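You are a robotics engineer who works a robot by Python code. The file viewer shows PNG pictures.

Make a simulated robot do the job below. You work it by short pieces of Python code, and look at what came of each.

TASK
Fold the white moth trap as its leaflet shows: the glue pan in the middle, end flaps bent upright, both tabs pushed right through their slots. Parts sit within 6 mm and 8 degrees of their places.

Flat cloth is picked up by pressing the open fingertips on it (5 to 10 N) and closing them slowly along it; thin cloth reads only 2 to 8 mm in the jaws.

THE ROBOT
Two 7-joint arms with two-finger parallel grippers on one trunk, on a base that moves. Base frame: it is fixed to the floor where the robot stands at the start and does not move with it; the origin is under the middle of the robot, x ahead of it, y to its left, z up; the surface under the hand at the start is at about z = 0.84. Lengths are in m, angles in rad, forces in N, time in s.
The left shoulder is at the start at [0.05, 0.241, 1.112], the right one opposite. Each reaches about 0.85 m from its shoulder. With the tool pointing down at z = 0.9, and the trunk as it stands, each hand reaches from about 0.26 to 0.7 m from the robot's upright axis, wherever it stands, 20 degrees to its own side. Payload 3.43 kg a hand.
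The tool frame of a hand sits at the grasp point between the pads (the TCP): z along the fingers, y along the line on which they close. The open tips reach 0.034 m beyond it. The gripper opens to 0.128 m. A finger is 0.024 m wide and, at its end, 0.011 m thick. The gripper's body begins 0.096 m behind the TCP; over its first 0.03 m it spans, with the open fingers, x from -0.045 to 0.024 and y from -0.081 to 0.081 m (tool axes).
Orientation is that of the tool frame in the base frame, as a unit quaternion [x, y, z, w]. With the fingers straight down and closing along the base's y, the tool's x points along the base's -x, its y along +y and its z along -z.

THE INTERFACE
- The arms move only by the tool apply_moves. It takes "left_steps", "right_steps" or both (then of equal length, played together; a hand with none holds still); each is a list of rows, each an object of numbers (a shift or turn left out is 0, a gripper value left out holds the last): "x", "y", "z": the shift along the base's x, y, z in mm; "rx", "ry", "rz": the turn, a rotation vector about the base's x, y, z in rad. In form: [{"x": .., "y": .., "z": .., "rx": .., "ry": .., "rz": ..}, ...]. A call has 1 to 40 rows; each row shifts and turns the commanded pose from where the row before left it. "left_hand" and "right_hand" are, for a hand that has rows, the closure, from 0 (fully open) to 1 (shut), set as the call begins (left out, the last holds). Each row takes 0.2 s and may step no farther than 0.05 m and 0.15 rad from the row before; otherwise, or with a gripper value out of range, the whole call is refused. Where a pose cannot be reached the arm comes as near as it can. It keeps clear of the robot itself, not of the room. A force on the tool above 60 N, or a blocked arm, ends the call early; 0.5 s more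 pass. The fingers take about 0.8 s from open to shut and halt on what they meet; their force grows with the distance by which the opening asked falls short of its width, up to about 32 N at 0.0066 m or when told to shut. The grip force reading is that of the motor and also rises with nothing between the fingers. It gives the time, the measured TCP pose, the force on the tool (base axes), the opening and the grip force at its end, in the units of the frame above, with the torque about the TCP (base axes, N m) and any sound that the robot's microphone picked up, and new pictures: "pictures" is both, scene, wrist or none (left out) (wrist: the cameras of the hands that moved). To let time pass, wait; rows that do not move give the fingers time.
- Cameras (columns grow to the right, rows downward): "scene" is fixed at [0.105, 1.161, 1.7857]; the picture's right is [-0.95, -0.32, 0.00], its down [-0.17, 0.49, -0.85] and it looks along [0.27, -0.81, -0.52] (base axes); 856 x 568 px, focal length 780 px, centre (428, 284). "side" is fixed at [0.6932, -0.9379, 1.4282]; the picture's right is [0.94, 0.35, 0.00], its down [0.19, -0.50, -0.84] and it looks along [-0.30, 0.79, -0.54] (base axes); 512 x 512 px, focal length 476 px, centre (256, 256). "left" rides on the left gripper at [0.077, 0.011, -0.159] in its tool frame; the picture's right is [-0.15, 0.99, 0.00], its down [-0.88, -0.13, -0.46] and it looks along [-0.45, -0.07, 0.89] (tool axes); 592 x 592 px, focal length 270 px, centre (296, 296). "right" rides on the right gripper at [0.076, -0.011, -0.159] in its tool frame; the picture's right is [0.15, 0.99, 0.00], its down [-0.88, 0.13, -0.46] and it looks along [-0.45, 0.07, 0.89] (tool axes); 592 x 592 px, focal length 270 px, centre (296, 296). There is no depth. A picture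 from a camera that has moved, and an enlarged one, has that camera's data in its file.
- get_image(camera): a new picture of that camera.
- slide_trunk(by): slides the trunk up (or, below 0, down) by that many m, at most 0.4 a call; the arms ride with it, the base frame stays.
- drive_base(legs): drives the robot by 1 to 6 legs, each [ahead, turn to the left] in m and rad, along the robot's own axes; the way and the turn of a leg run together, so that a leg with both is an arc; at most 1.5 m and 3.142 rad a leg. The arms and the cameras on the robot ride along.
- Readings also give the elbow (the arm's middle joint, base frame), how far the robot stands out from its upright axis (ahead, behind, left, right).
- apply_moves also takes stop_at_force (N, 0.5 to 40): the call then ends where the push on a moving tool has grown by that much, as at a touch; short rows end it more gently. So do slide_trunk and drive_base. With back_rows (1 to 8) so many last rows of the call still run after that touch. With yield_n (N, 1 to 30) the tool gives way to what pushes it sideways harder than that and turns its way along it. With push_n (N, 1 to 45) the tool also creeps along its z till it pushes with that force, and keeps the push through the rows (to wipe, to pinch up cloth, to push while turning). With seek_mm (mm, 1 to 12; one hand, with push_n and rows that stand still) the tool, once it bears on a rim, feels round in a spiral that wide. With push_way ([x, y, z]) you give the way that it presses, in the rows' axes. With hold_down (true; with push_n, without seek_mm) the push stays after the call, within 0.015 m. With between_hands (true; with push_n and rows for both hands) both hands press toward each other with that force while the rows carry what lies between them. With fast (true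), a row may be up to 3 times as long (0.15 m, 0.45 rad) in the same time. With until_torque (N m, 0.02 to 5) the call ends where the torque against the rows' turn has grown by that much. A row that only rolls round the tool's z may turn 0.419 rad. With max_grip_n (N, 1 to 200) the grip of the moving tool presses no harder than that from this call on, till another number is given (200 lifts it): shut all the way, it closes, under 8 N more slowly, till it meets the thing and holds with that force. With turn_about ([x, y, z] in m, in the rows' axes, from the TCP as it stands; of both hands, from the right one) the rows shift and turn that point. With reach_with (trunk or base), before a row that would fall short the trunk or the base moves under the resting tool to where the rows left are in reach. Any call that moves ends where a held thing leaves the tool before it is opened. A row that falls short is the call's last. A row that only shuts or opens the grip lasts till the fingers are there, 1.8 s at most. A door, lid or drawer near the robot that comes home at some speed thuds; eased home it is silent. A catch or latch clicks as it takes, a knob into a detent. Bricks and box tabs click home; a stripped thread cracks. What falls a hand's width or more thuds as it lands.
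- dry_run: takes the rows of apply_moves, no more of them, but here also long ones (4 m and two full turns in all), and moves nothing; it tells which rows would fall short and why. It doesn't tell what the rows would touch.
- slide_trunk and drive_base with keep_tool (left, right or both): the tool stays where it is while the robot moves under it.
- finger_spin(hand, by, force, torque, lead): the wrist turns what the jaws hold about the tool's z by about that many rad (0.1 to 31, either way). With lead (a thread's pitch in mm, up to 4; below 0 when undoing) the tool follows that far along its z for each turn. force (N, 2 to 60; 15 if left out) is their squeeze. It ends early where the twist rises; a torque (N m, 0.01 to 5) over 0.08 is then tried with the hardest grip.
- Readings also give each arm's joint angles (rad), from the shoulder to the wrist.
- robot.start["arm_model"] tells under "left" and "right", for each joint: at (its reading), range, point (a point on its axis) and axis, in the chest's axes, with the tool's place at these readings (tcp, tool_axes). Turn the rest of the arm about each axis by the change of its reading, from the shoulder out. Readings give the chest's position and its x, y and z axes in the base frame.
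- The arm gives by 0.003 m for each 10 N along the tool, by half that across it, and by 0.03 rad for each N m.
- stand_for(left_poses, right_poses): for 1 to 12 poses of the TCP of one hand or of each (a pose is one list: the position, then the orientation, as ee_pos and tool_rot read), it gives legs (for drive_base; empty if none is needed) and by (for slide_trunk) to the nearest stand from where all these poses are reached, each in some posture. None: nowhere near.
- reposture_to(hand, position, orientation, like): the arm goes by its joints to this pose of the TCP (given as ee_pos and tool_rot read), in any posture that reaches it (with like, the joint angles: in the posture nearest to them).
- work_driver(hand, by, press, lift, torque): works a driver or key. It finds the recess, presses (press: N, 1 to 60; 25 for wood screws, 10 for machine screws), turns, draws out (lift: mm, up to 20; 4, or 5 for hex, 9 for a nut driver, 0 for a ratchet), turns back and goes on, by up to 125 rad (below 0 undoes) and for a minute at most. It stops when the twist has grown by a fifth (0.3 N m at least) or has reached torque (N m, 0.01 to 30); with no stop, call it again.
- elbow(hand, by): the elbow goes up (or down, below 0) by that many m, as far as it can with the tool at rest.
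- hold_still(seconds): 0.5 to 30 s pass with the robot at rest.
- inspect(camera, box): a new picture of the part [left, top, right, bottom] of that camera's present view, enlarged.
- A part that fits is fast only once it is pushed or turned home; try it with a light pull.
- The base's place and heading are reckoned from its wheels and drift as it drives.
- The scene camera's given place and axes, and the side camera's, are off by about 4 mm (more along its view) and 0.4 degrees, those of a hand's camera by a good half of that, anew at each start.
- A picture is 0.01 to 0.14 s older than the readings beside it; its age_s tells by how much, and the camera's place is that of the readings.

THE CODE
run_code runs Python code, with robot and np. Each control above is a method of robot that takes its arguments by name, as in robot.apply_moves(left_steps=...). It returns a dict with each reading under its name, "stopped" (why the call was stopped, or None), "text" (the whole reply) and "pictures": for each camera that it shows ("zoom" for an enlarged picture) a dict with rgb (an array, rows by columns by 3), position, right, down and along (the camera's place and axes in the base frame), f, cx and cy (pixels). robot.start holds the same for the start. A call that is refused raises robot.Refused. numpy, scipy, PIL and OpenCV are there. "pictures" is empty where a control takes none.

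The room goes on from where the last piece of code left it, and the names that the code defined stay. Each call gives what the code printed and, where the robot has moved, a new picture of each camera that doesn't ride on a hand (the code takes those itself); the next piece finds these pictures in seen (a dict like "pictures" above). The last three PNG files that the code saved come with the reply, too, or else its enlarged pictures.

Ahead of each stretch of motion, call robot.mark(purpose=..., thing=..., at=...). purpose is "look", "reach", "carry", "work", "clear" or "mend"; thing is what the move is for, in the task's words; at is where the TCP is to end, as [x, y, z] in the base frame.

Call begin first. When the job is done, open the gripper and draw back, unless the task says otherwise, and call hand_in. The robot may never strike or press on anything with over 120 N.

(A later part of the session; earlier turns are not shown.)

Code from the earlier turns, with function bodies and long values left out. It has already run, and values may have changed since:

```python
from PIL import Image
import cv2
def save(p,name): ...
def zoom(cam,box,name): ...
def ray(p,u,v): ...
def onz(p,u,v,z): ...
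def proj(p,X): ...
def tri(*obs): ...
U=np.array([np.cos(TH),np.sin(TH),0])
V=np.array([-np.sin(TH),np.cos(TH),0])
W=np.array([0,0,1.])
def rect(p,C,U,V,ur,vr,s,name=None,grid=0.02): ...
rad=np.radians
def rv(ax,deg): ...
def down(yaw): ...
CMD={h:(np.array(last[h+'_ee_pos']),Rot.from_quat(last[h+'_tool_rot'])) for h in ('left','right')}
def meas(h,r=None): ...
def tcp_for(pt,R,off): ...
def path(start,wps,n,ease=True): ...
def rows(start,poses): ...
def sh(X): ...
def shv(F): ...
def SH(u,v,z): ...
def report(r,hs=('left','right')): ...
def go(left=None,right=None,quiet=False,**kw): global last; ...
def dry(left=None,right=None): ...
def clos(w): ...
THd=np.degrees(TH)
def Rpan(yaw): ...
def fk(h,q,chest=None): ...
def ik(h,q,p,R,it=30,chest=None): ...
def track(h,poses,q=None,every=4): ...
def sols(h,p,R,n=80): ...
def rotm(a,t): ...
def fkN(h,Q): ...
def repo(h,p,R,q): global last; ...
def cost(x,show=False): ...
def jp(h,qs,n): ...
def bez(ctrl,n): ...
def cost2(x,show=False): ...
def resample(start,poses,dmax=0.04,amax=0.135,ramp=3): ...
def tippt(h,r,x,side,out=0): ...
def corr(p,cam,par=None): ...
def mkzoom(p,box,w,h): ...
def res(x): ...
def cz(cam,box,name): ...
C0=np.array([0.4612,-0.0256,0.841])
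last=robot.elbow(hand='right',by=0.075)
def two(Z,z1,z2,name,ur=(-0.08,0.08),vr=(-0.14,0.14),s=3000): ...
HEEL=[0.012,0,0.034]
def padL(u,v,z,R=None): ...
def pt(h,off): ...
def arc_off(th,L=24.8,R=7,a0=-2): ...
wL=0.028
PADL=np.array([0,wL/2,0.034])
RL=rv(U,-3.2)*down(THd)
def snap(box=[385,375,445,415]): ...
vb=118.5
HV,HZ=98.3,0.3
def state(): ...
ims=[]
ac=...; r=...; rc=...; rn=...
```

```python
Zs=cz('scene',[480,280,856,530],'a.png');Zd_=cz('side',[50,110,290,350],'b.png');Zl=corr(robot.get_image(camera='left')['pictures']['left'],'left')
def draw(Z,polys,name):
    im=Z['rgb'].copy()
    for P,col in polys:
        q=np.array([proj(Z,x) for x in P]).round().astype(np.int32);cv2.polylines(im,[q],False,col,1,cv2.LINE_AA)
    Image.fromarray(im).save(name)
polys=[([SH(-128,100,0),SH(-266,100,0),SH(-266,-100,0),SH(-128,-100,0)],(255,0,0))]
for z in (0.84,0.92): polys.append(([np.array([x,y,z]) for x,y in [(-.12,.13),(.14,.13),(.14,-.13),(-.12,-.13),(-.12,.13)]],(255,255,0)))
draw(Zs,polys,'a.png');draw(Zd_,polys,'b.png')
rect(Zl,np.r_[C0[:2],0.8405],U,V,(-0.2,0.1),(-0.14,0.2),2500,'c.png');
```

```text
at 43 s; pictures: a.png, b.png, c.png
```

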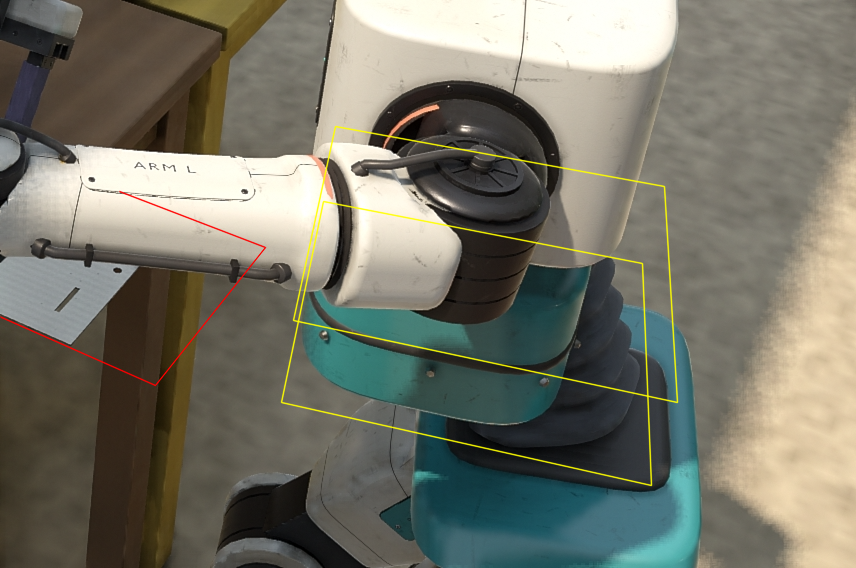

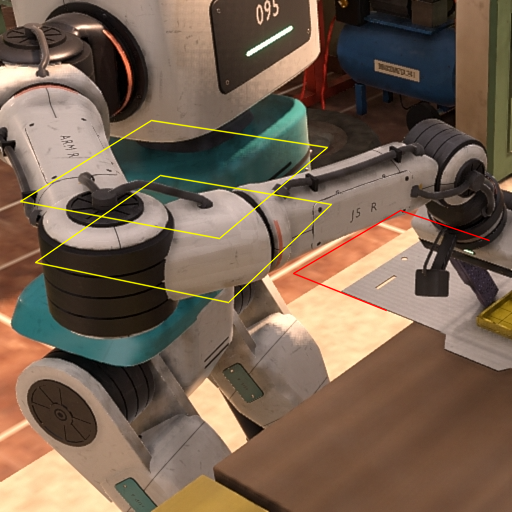

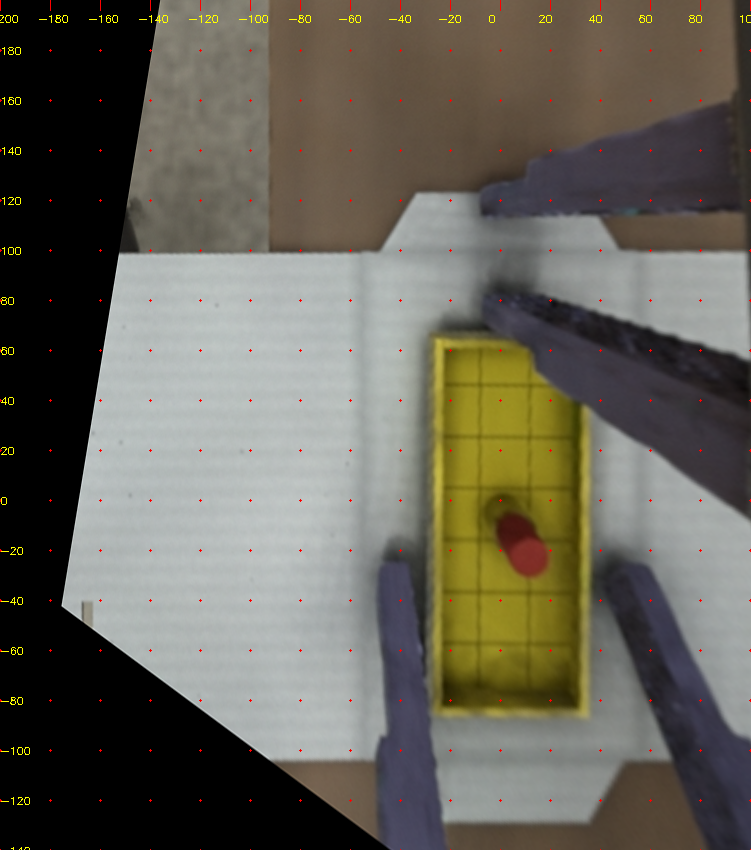

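```python
def shift(h,ds,d): p,R=CMD[h];return [(p+np.array(d)*x/1000,R) for x in ds]
robot.mark(purpose='carry',thing='moth trap sheet (flaps over the table edge)',at=(CMD['right'][0]-0.07*U).tolist())
r=go(right=shift('right',[0,2,5,8,10],-U),push_n=9,push_way=[0,0,-1]);print(pt('right',HEEL))
Zl=corr(robot.get_image(camera='left')['pictures']['left'],'left')
rect(Zl,np.r_[C0[:2],0.8415],U,V,(-0.2,0.1),(-0.14,0.2),2500,'c.png');
```

```text
t 44.3 stopped: None {}
  left tcp [0.4908 0.0725 0.8853] tip(sheet) [  1.7 100.7  10.3] meas-cmd [ 1.19 -0.05 -0.9 ] rot [0.18 0.05 0.31] F [ 0.25 -0.14 -0.7 ] T [ 0.03 -0.05  0.03] w 0.0282 g 0.0
  right tcp [ 0.443  -0.0626  0.8767] tip(sheet) [ -7.3 -21.9   7.3] meas-cmd [3.6  0.57 0.2 ] rot [ 0.38 -0.18  0.01] F [ 3.87 -0.46  9.  ] T [0.09 0.14 0.  ] w 0.0774 g 0.0
[ -7.3 -31.9   0.7]
at 44 s; pictures: scene, side, c.png
```

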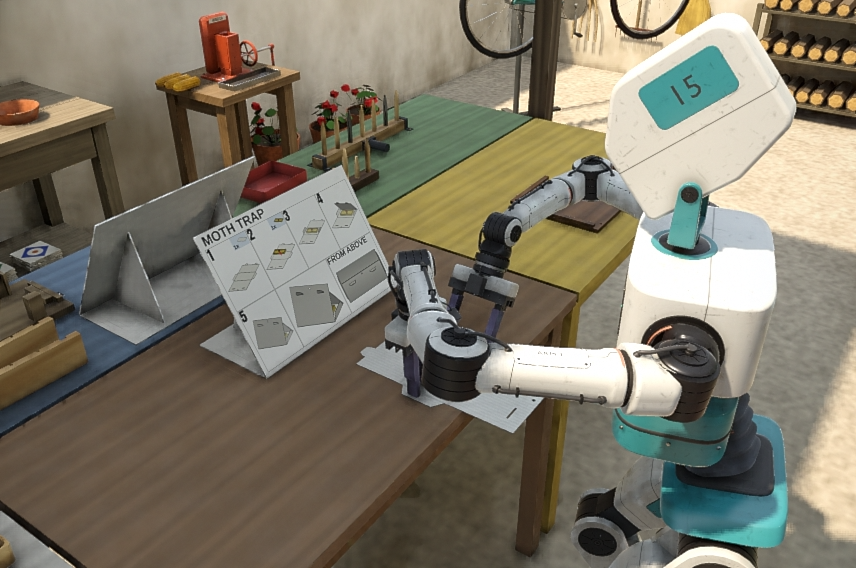

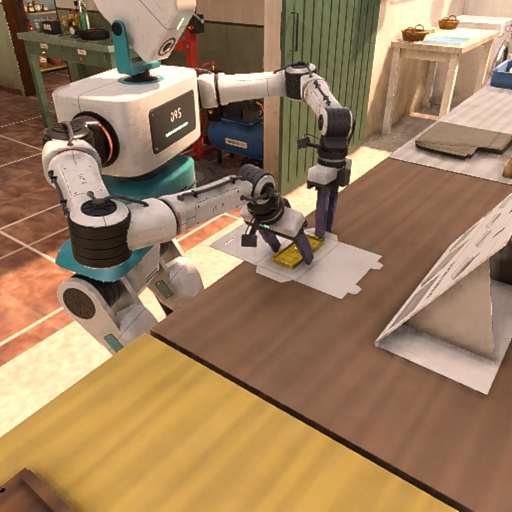

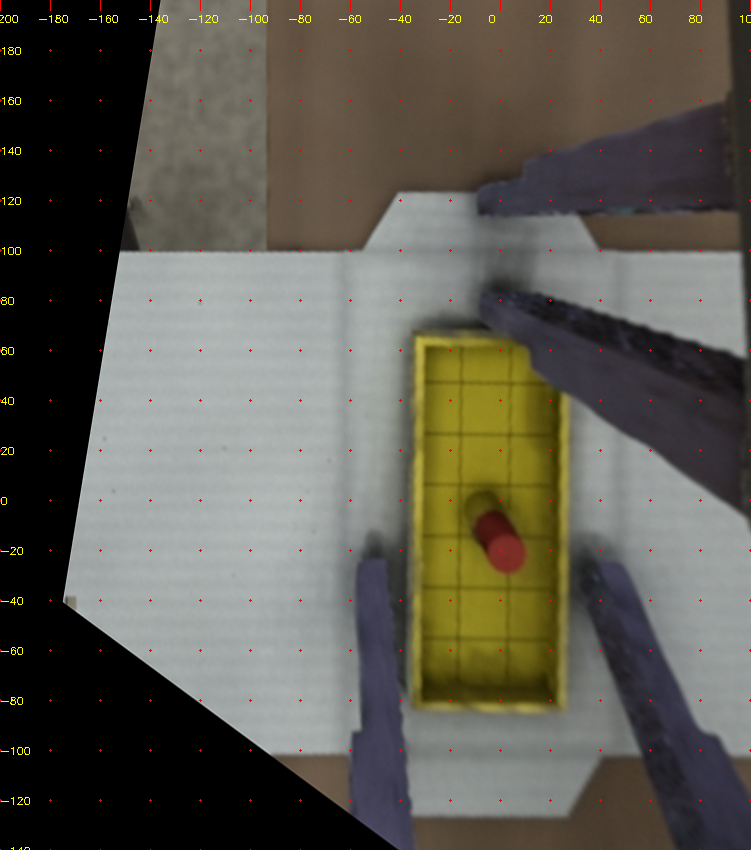

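```python
r=go(right=shift('right',[4,11,20,30,40,49,56,61,63.5,63,61.5],-U),push_n=9,push_way=[0,0,-1]);print(pt('right',HEEL))
robot.mark(purpose='work',thing='moth trap floor (hold down)',at=CMD['right'][0].tolist())
r=go(right=[CMD['right']]*3,push_n=20,push_way=[0,0,-1],hold_down=True);print(pt('right',HEEL))
wL=0.040;PADL=np.array([0,wL/2,0.034]);RL=rv(U,-50)*down(THd)
robot.mark(purpose='reach',thing='left end flap',at=padL(-108,118,-8)[0].tolist())
ps=path(CMD['left'],[padL(-20,130,22,rv(U,-12)*down(THd)),padL(-95,138,22,rv(U,-44)*down(THd)),padL(-109,136,12)],10)
d=dry(left=ps+[padL(-109,118,-9),padL(-109,88,16)])
if 'every row' in d['text']:
    r=go(left=ps,left_hand=clos(wL));print(pt('left',PADL))
Zl=corr(robot.get_image(camera='left')['pictures']['left'],'left');save(Zl,'a.png')
rect(Zl,np.r_[C0[:2],0.841],U,V,(-0.2,0.1),(-0.14,0.2),2500,'c.png');
```

```text
t 46.7 stopped: None {}
  left tcp [0.4908 0.0725 0.8852] tip(sheet) [  1.7 100.7  10.2] meas-cmd [ 1.19 -0.05 -1.  ] rot [0.18 0.05 0.31] F [ 0.4   0.43 -0.1 ] T [0.03 0.04 0.02] w 0.0282 g 0.1
  right tcp [ 0.3829 -0.0464  0.8766] tip(sheet) [-69.6 -22.7   7.2] meas-cmd [-0.74 -0.82 -0.1 ] rot [ 0.29 -0.11  0.03] F [0.59 0.48 9.5 ] T [ 0.14  0.08 -0.21] w 0.0774 g 0.0
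[-69.6 -32.8   0.6]
t 47.5 stopped: None {}
  left tcp [0.4903 0.0724 0.8853] tip(sheet) [  1.2 100.4  10.3] meas-cmd [ 0.74 -0.28 -0.9 ] rot [0.18 0.05 0.2 ] F [-0.84 -1.07  0.8 ] T [0.02 0.02 0.  ] w 0.0282 g 0.0
  right tcp [ 0.3828 -0.0466  0.8763] tip(sheet) [-69.6 -22.8   7. ] meas-cmd [-0.04 -0.22 -0.3 ] rot [ 0.53 -0.15  0.02] F [ 1.08 -2.71 19.9 ] T [0.08 0.24 0.14] w 0.0774 g 0.0
[-69.6 -32.8   0.3]
every row is in reach
t 50.1 stopped: None {}
  left tcp [0.3987 0.1466 0.8872] tip(sheet) [-107.2  122.7   24.2] meas-cmd [ 1.86 -0.6  -2.98] rot [ 0.32  0.12 -0.04] F [ 0.7   0.82 -0.1 ] T [-0.03 -0.02  0.04] w 0.0404 g 0.0
  right tcp [ 0.3828 -0.0465  0.8763] tip(sheet) [-69.6 -22.6   7. ] meas-cmd [-0.03  0.1   0.  ] rot [ 0.75 -0.28 -0.04] F [ 1.34 -1.8  21.1 ] T [0.11 0.22 0.03] w 0.0774 g 0.0
[-107.2  135.6    9. ]
at 50 s; pictures: scene, side, a.png, c.png
```

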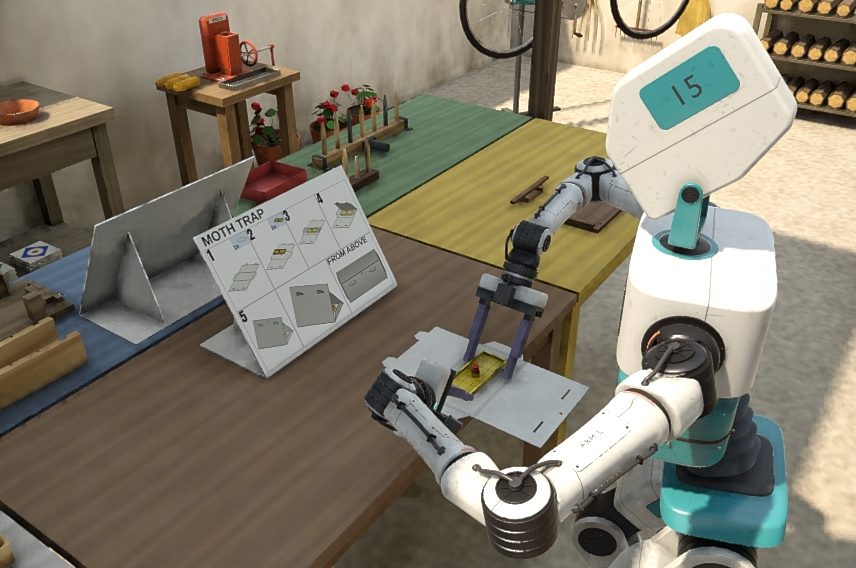

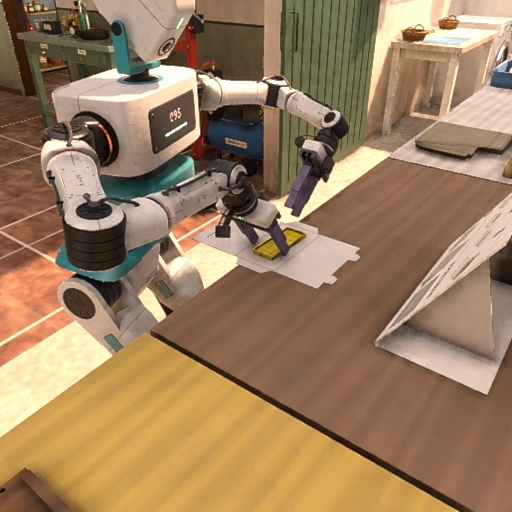

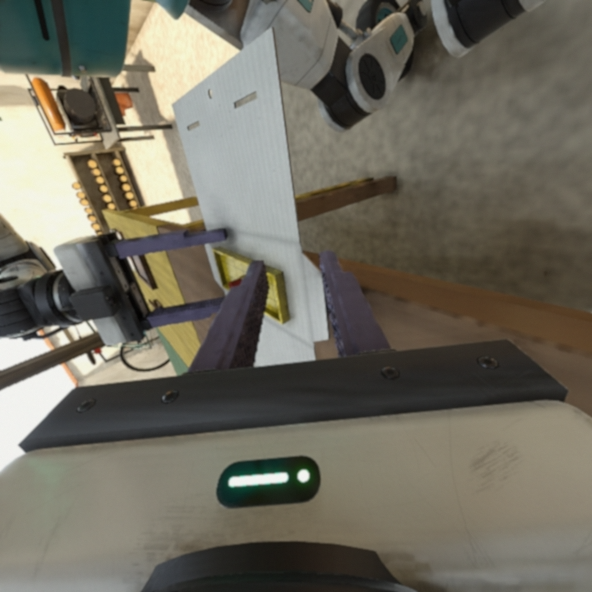

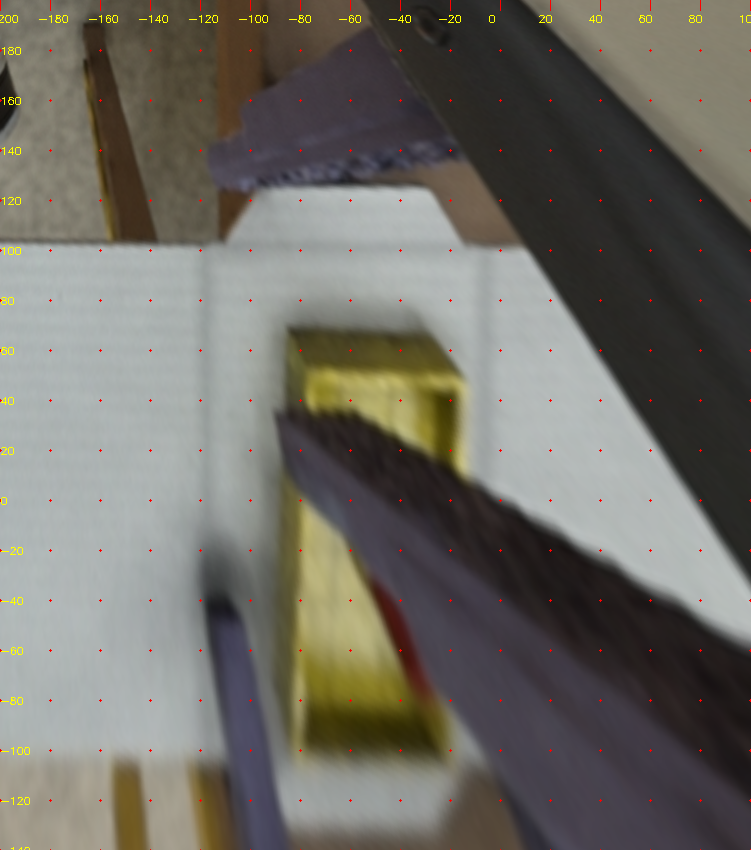

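```python
def full(cam): return corr(robot.get_image(camera=cam)['pictures'][cam],cam)
Zr=full('right');Zs=cz('scene',[375,310,600,460],'a.png');Zl=cz('left',[240,200,400,360],'c.png')
rect(Zr,np.r_[C0[:2],0.8415],U,V,(-0.22,0.12),(-0.16,0.14),2500,'a.png')
rect(Zs,np.r_[C0[:2],0.8425],U,V,(-0.28,0.12),(-0.16,0.14),2500,'b.png');
```

```text
at 50 s; pictures: c.png, a.png, b.png
```

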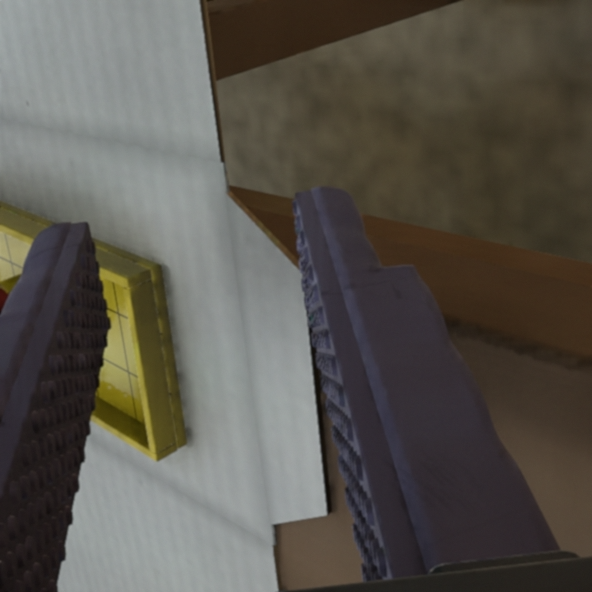

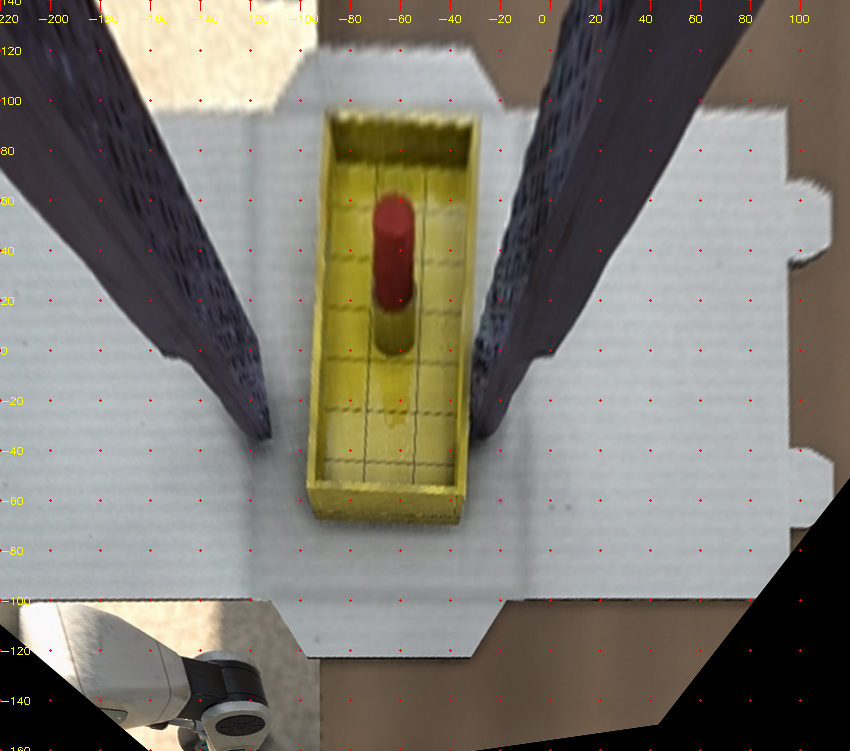

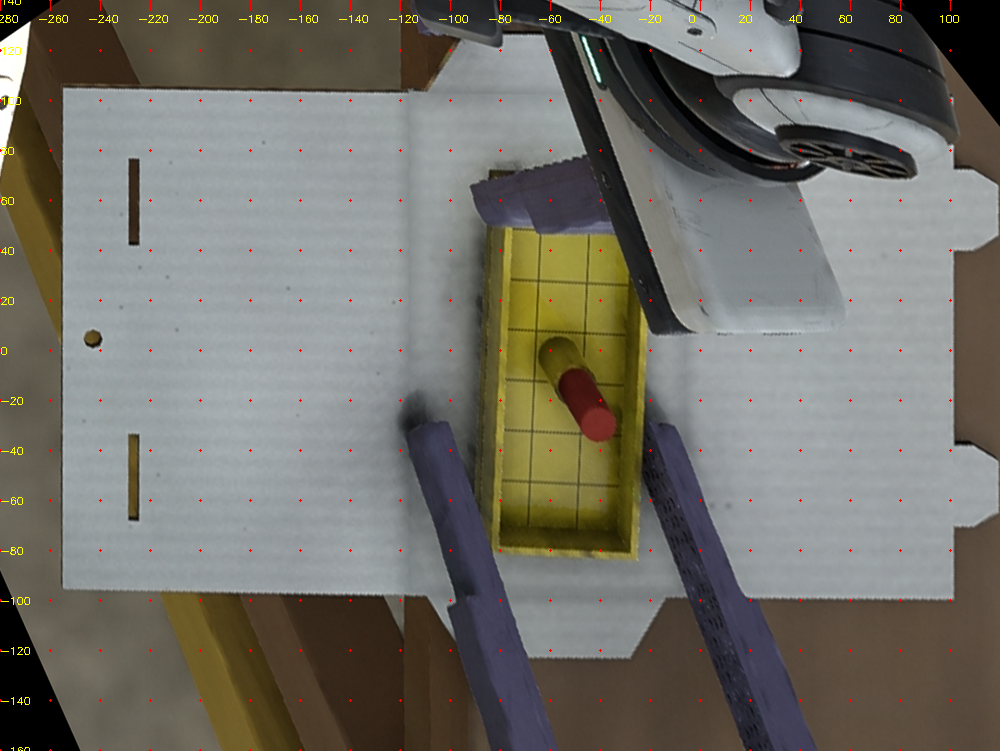

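```python
HV,HZ=100.5,0.0
def nose(th,rn=18):
    a=rad(th)
    if th<40:
        s=10-(10-(25-rn))*th/40; return 25*np.cos(a)-s*0.766+0.9*np.sin(a),25*np.sin(a)-s*0.643-0.9*np.cos(a)
    return rn*np.cos(a)+0.9*np.sin(a),rn*np.sin(a)-0.9*np.cos(a)
def NL(th,u): v,z=nose(th);return padL(u,HV+v,HZ+z)
r=go(left=[padL(-109.3,134,6),padL(-109.3,130,-2),padL(-109.3,124,-8),padL(-109.3,118,-10),padL(-109.3,117,-9)],stop_at_force=4);print(pt('left',PADL))
if not r['stopped']:
    robot.mark(purpose='work',thing='left end flap',at=NL(115,-100)[0].tolist())
    r=go(left=[NL(t,-109) for t in (0,8,16,24,24,24)]);print(pt('left',PADL),shv(r['left_mean force']))
Zl=cz('left',[240,200,400,360],'a.png');Zr=cz('right',[230,260,350,380],'b.png');Zs=cz('side',[250,180,350,280],'c.png')
```

```text
t 52.4 stopped: None {}
  left tcp [0.392  0.1303 0.8677] tip(sheet) [-109.2  105.2    4.7] meas-cmd [ 0.17  0.89 -1.48] rot [ 0.32  0.12 -0.04] F [ 0.66 -0.12  0.9 ] T [-0.03 -0.04  0.  ] w 0.0404 g 0.2
  right tcp [ 0.3828 -0.0464  0.8763] tip(sheet) [-69.6 -22.5   7. ] meas-cmd [-0.05  0.19  0.  ] rot [ 0.75 -0.28 -0.04] F [ 0.81 -2.47 19.2 ] T [0.06 0.2  0.01] w 0.0774 g 0.0
[-109.2  118.1  -10.5]
t 53.7 stopped: None {}
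  left tcp [0.3919 0.1298 0.8822] tip(sheet) [-109.2  104.6   19.2] meas-cmd [-0.09 -0.04 -0.05] rot [0.3  0.27 0.01] F [-1.48  0.1  -2.8 ] T [0.01 0.08 0.01] w 0.0406 g 1.3
  right tcp [ 0.3829 -0.0464  0.8763] tip(sheet) [-69.5 -22.5   7. ] meas-cmd [0.04 0.22 0.  ] rot [ 0.74 -0.23 -0.2 ] F [ 0.81 -1.75 19.7 ] T [0.1  0.21 0.01] w 0.0774 g 0.1
[-109.3  117.6    4. ] [-1.54  0.15 -2.9 ]
at 54 s; pictures: scene, side, a.png, b.png, c.png
```

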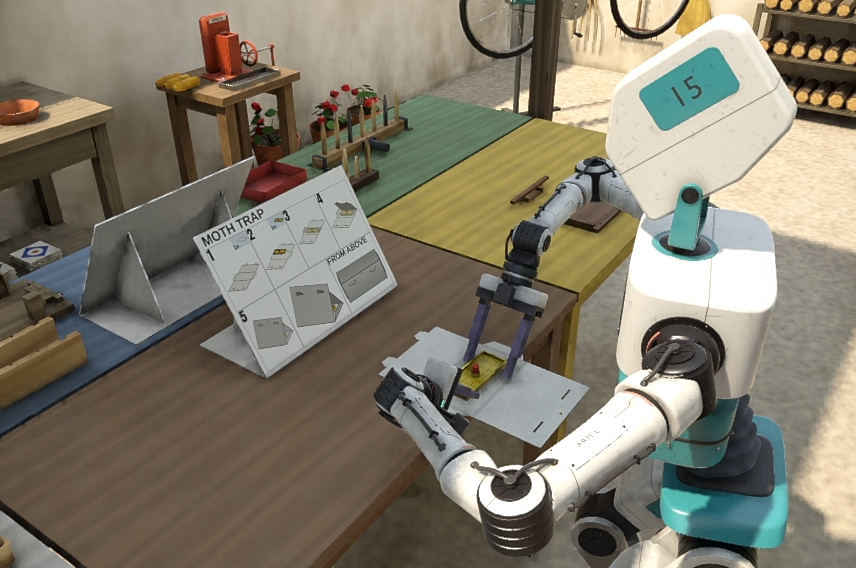

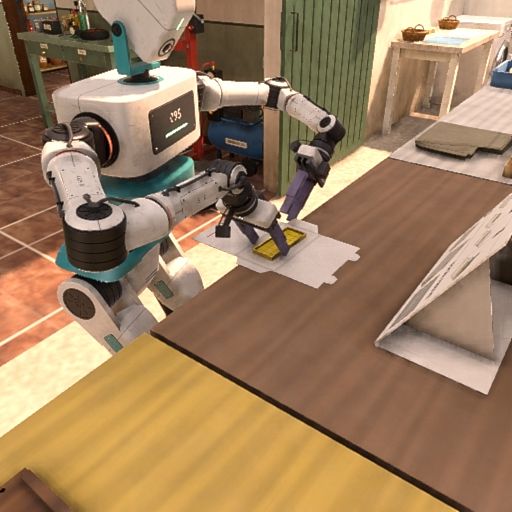

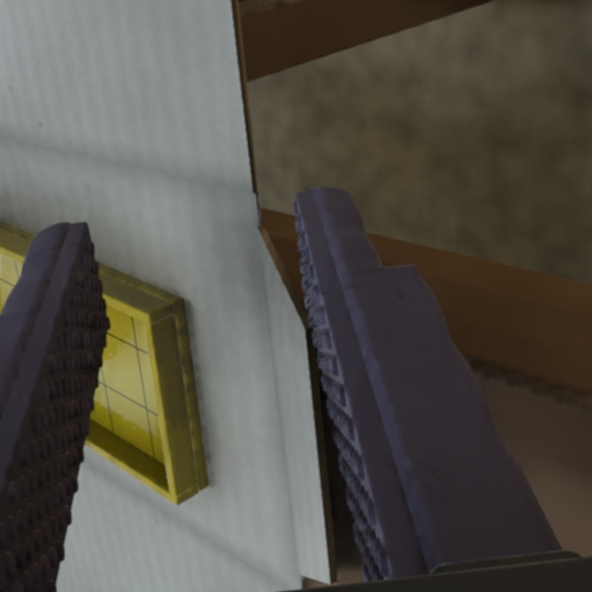

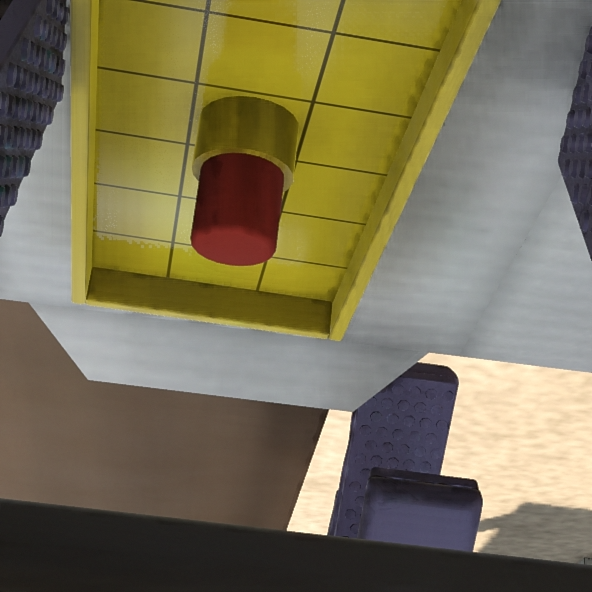

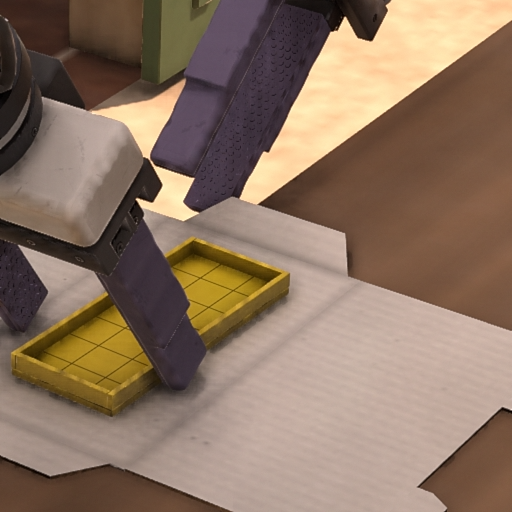

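```python
r=go(left=[NL(t,u) for t,u in ((26,-107),(32,-106),(40,-105.5),(48,-103),(58,-100),(70,-98),(82,-97),(94,-97),(106,-97),(116,-97),(120,-97),(120,-97),(120,-97))]);print(pt('left',PADL),shv(r['left_mean force']))
Zl=cz('left',[240,200,400,360],'a.png');Zr=cz('right',[230,260,350,380],'b.png');Zs=cz('side',[250,180,350,280],'c.png')
```

```text
t 56.4 stopped: None {}
  left tcp [0.3987 0.1016 0.8945] tip(sheet) [-94.8  79.4  31.5] meas-cmd [ 2.15 -0.17  0.29] rot [0.32 0.11 0.21] F [-0.35  1.98  0.8 ] T [ 0.05  0.05 -0.01] w 0.0399 g 0.6
  right tcp [ 0.383  -0.0464  0.8763] tip(sheet) [-69.4 -22.5   7. ] meas-cmd [0.14 0.25 0.  ] rot [ 0.66 -0.17 -0.18] F [ 0.93 -1.81 19.2 ] T [ 0.11  0.2  -0.06] w 0.0774 g 0.1
[-94.9  92.3  16.3] [-0.11  1.25 -0.18]
at 56 s; pictures: scene, side, a.png, b.png, c.png
```

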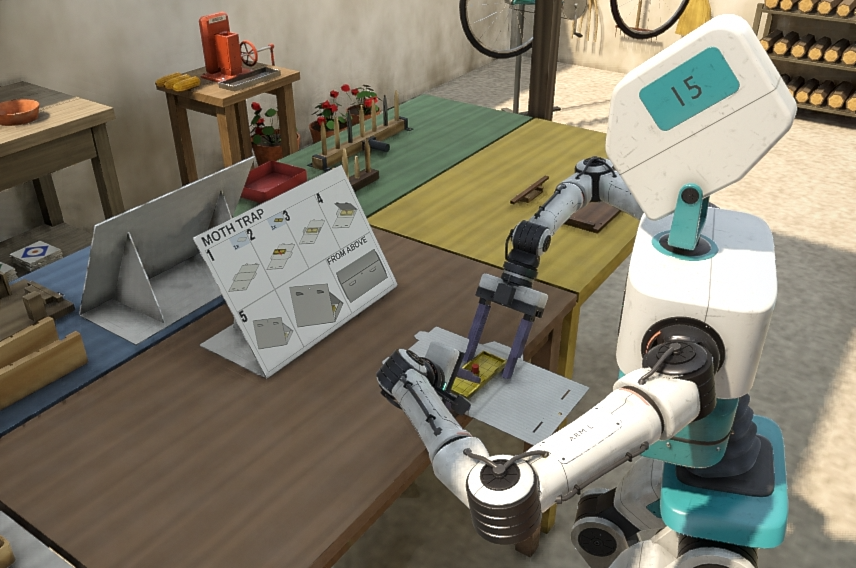

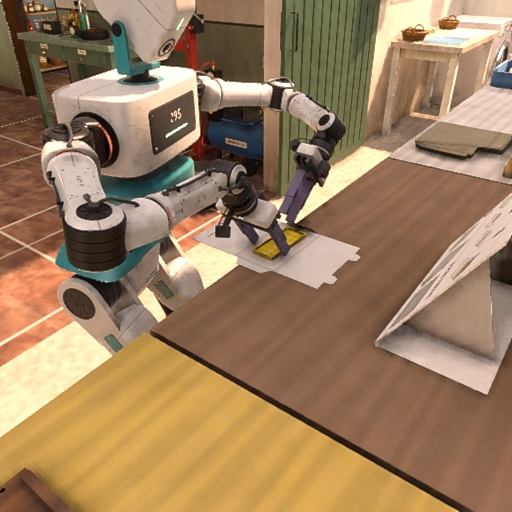

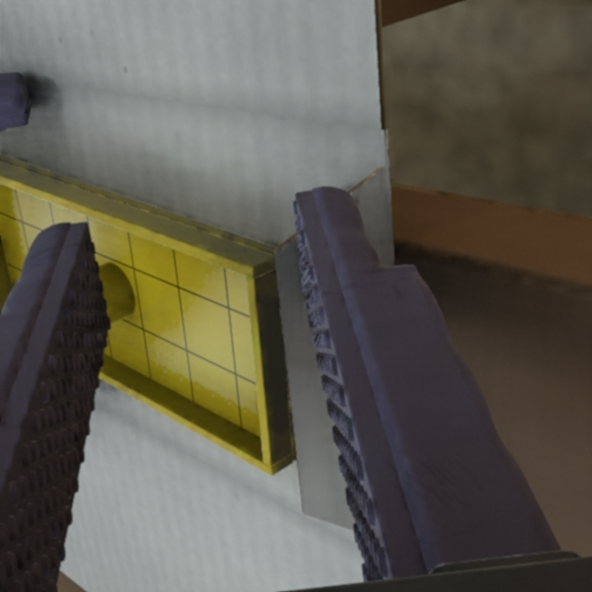

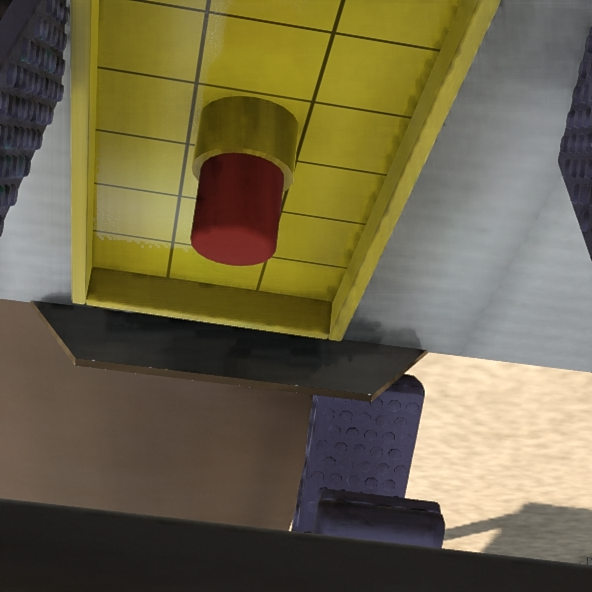

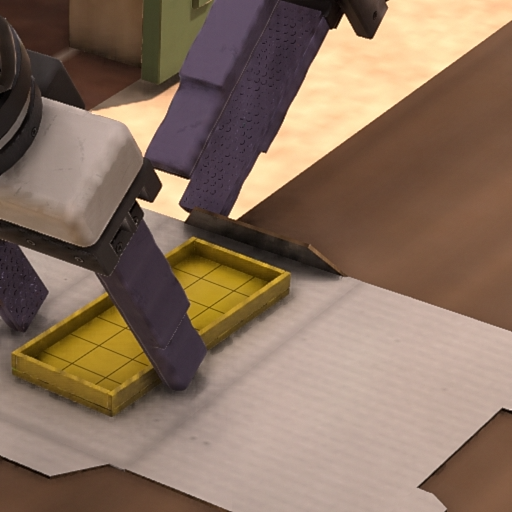

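```python
Zs_bent=Zs;Zl_bent=Zl;Zr_bent=Zr
robot.mark(purpose='clear',thing='left end flap',at=NL(65,-97)[0].tolist())
r=go(left=[NL(t,-97) for t in (108,94,80,68,62,62)]);print(pt('left',PADL))
Zl=cz('left',[240,200,400,360],'a.png');Zr=cz('right',[230,260,350,380],'b.png');Zs=cz('side',[250,180,350,280],'c.png')
```

```text
t 57.7 stopped: None {}
  left tcp [0.4017 0.1175 0.8952] tip(sheet) [-96.3  95.5  32.2] meas-cmd [ 0.69 -1.52  1.55] rot [0.32 0.11 0.21] F [-0.56 -0.58 -0.1 ] T [-0.01  0.01 -0.01] w 0.0402 g 0.4
  right tcp [ 0.383  -0.0463  0.8763] tip(sheet) [-69.4 -22.4   7. ] meas-cmd [0.11 0.34 0.  ] rot [ 0.66 -0.17 -0.18] F [ 0.64 -1.9  19.1 ] T [ 0.12  0.22 -0.04] w 0.0774 g 0.2
[-96.3 108.4  17. ]
at 58 s; pictures: scene, side, a.png, b.png, c.png
```

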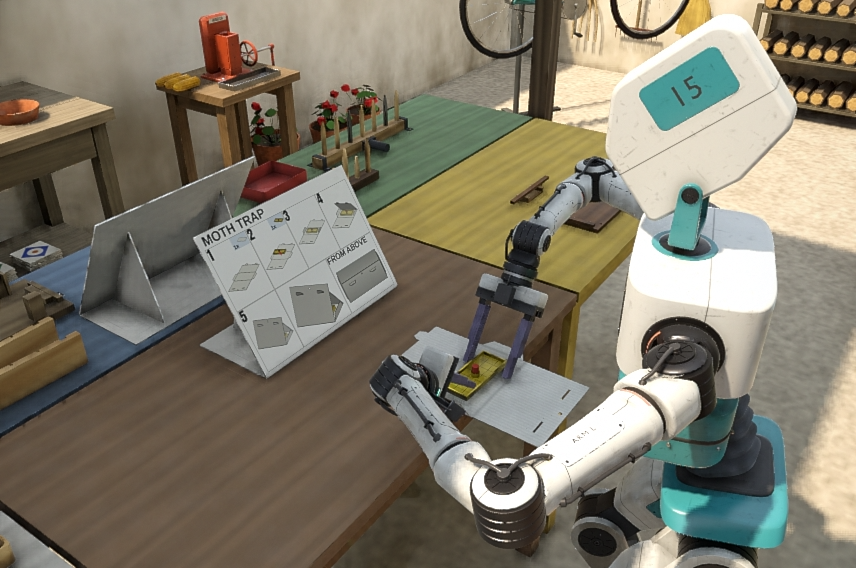

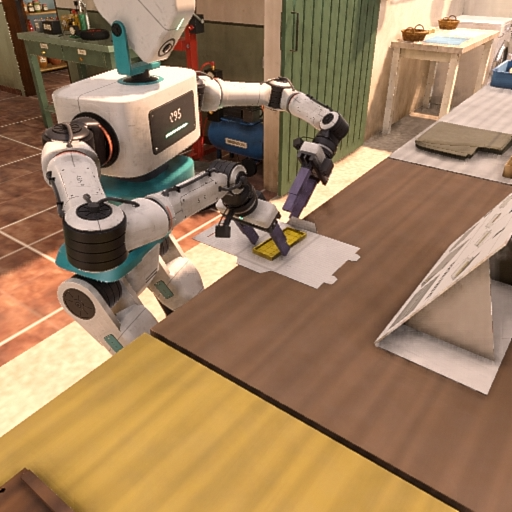

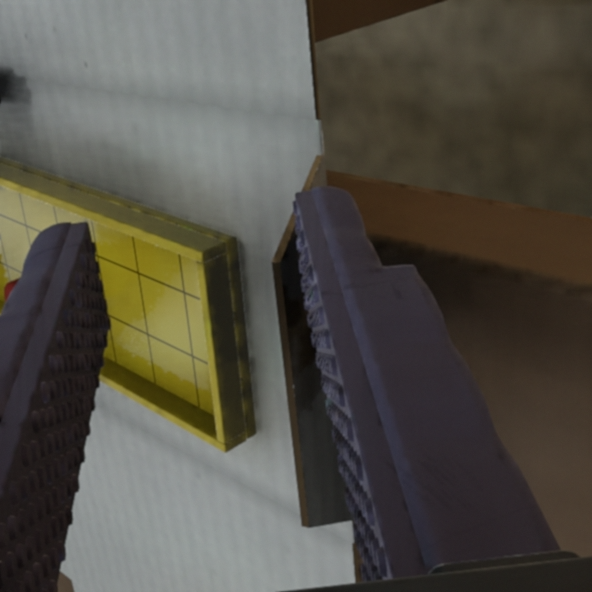

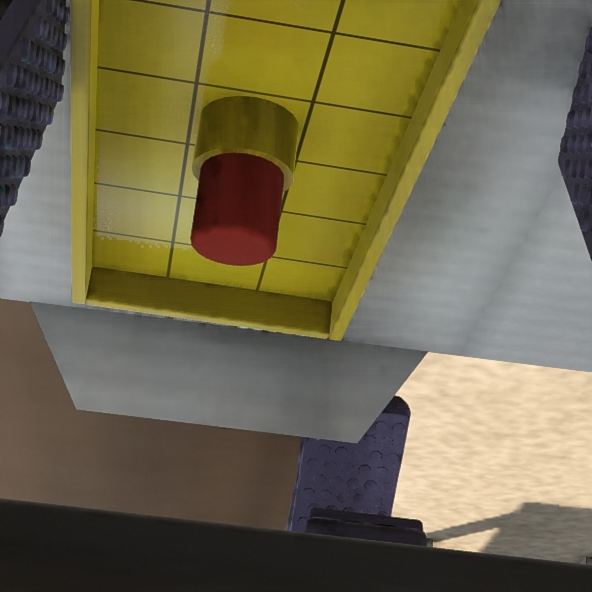

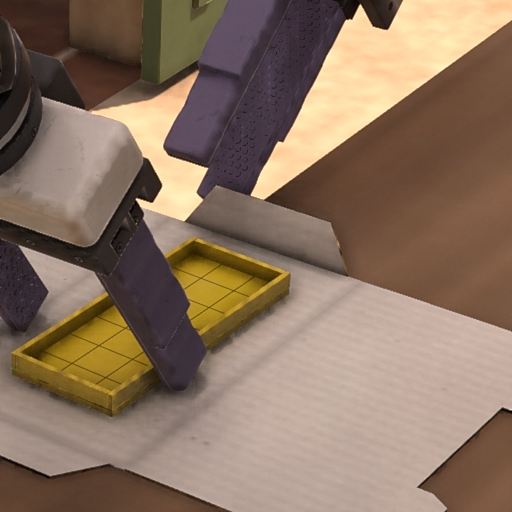

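```python
def flapang(Z,base,top,side,end,z=0.8416):
    B=onz(Z,*base,z);best=[]
    for th in np.arange(0,175,0.5):
        X=B+(-end*14.5*U+side*24.5*np.cos(rad(th))*V+24.5*np.sin(rad(th))*W)/1000
        best.append((np.linalg.norm(proj(Z,X)-top),th))
    e,th=min(best);return th,round(e,1),sh(B)
print('rest',flapang(Zs,(347,276),(331,223),1,1),flapang(Zs,(184,222),(216,186),1,-1),flapang(Zr,(33,302),(77,409),1,1),flapang(Zr,(428,352),(359,442),1,-1),flapang(Zl,(318,155),(273,262),1,-1))
print('bent',flapang(Zs_bent,(345,277),(306,248),1,1),flapang(Zr_bent,(33,302),(76,360),1,1),flapang(Zr_bent,(426,351),(371,395),1,-1),flapang(Zl_bent,(382,167),(274,250),1,-1))
print(sh(tri((Zs,216,186),(Zr,359,442),(Zl,273,262))[0]),sh(tri((Zs,184,222),(Zr,428,352),(Zl,318,155))[0]),sh(tri((Zr_bent,371,395),(Zl_bent,274,250))[0]))
```

```text
rest (np.float64(77.0), np.float64(3.4), array([-16.1, 104.3,   0.6])) (np.float64(78.5), np.float64(2.4), array([-110.4,  104. ,    0.6])) (np.float64(92.0), np.float64(0.4), array([-19.5,  97.8,   0.6])) (np.float64(92.5), np.float64(2.7), array([-112.6,   98.8,    0.6])) (np.float64(70.5), np.float64(0.9), array([-110.2,   99.8,    0.6]))
bent (np.float64(130.0), np.float64(1.6), array([-16.4, 102.9,   0.6])) (np.float64(130.0), np.float64(3.3), array([-19.3,  97.8,   0.6])) (np.float64(130.5), np.float64(0.3), array([-111.9,   98.3,    0.6])) (np.float64(130.5), np.float64(6.5), array([-110. ,  102.3,    0.6]))
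[-96.8 108.3  22.8] [-111.   101.4    1. ] [-96.7  87.1  17.9]
at 58 s; pictures: none, as the robot has not moved
```

```python
r=go(left=[padL(-97,113,15),padL(-97,118,14),padL(-97,119,14),padL(-97,119,14)]);print(pt('left',PADL))
Zl=cz('left',[240,200,400,360],'a.png');Zr=cz('right',[230,260,350,380],'b.png');Zs=cz('side',[250,180,350,280],'c.png')
```

```text
t 58.6 stopped: None {}
  left tcp [0.4048 0.1276 0.892 ] tip(sheet) [-96. 106.  29.] meas-cmd [ 0.92 -0.21 -0.18] rot [0.22 0.1  0.22] F [ 0.6   0.07 -0.9 ] T [-0.01 -0.03  0.02] w 0.0402 g 0.0
  right tcp [ 0.3829 -0.0463  0.8763] tip(sheet) [-69.5 -22.4   7. ] meas-cmd [0.01 0.32 0.  ] rot [ 0.66 -0.17 -0.18] F [-0.07 -2.31 20.  ] T [ 0.1   0.21 -0.1 ] w 0.0774 g 0.1
[-96.1 118.9  13.8]
at 59 s; pictures: scene, side, a.png, b.png, c.png
```

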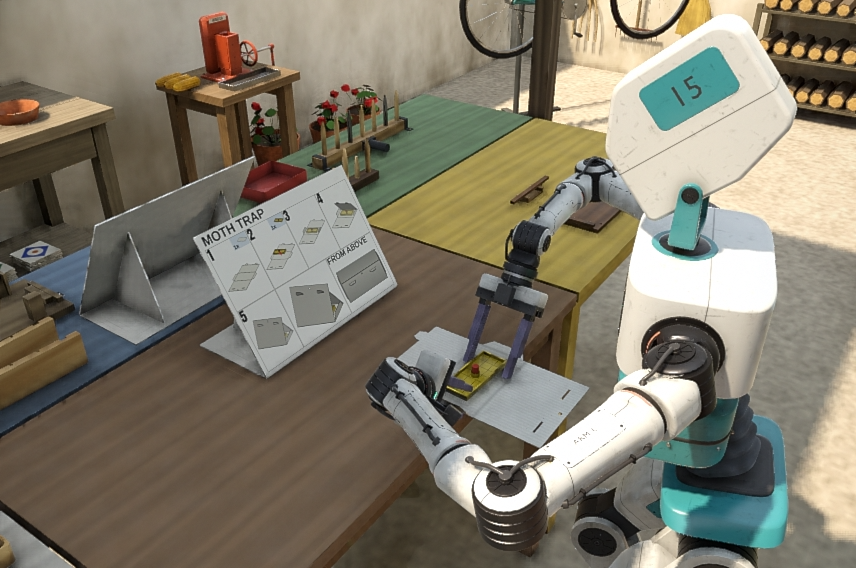

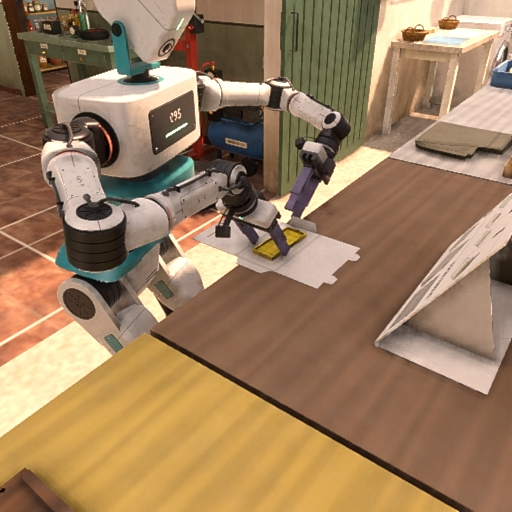

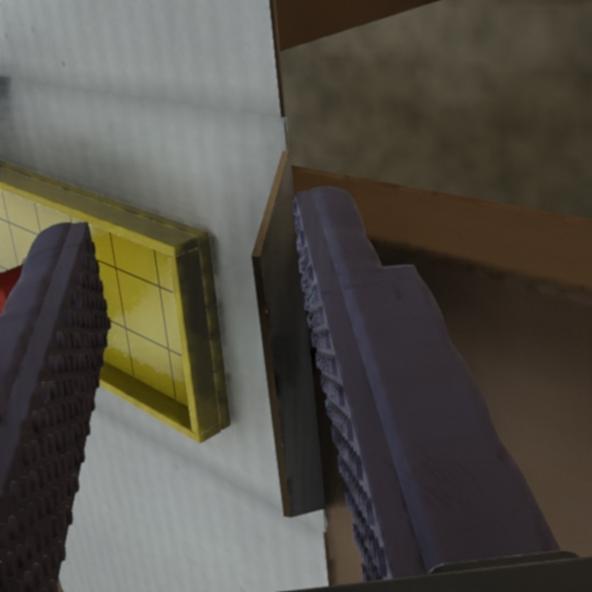

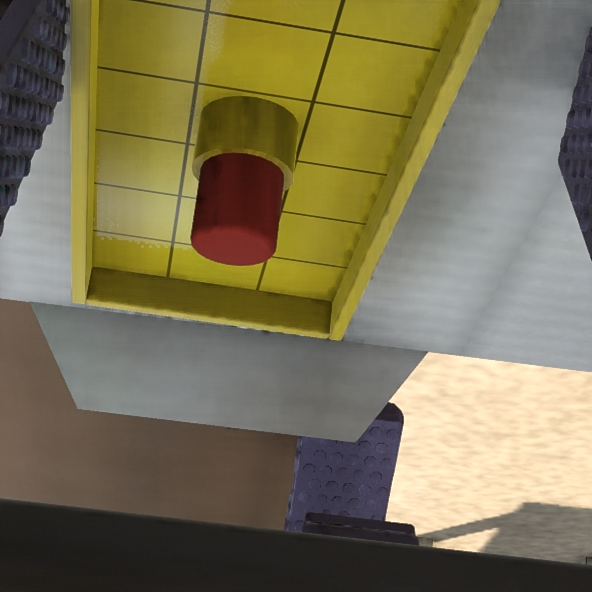

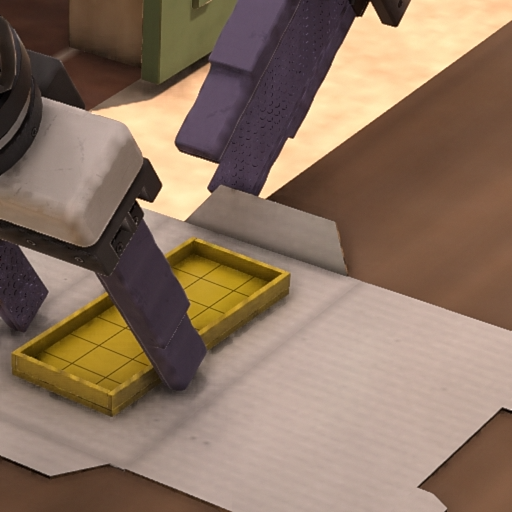

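```python
print('rest',flapang(Zs,(347,276),(335,222),1,1),flapang(Zs,(184,222),(220,185),1,-1),flapang(Zl,(284,151),(252,257),1,-1))
print(sh(tri((Zs,220,185),(Zr,356,441),(Zl,252,257))[0]),sh(tri((Zs,184,222),(Zr,428,352),(Zl,284,151))[0]))
print(sh(onz(Zl,230,424,0.8416)),sh(onz(Zl,209,232,0.8416)))
```

```text
rest (np.float64(63.5), np.float64(3.0), array([-16.1, 104.3,   0.6])) (np.float64(67.5), np.float64(2.2), array([-110.4,  104. ,    0.6])) (np.float64(63.0), np.float64(0.7), array([-109. ,  100.7,    0.6]))
[-96.3 112.1  21.7] [-110.7  101.8    0.9]
[-26.6  66.3   0.6] [-84.4  69.8   0.6]
at 59 s; pictures: none, as the robot has not moved
```

```python
HV,HZ=101.5,0.9
def nose2(th):
    a=rad(th);off=2.7
    if th<=130:
        rn=22; return rn*np.cos(a)+off*np.sin(a),rn*np.sin(a)-off*np.cos(a)
    rh=min(17,11+(th-130)*0.2)
    return rh*np.cos(a)+off*np.sin(a)-11*0.643,rh*np.sin(a)-off*np.cos(a)+11*0.766
def NL2(th,u): v,z=nose2(th);return padL(u,HV+v,HZ+z)
robot.mark(purpose='work',thing='left end flap',at=NL2(162,-85)[0].tolist())
r=go(left=[NL2(t,u) for t,u in ((50,-91),(62,-86),(80,-85),(100,-85),(120,-85),(136,-85),(150,-85),(159,-85),(163,-85),(163,-85),(163,-85),(163,-85))]);print(pt('left',PADL),shv(r['left_mean force']))
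Zl=cz('left',[240,200,400,360],'a.png');Zr=cz('right',[230,260,350,380],'b.png');Zs=cz('side',[250,180,350,280],'c.png')
```

```text
t 61.1 stopped: None {}
  left tcp [0.4052 0.0855 0.895 ] tip(sheet) [-84.3  65.7  32. ] meas-cmd [ 0.8  -0.56 -0.05] rot [0.42 0.18 0.05] F [0.59 1.21 0.7 ] T [ 0.06 -0.04 -0.01] w 0.0402 g 0.4
  right tcp [ 0.3829 -0.0462  0.8763] tip(sheet) [-69.6 -22.3   7.1] meas-cmd [-0.01  0.41  0.  ] rot [ 0.82 -0.19 -0.02] F [ 0.46 -1.64 19.1 ] T [ 0.13  0.2  -0.05] w 0.0774 g 0.1
[-84.3  78.7  16.7] [-0.18  1.72  1.05]
at 61 s; pictures: scene, side, a.png, b.png, c.png
```

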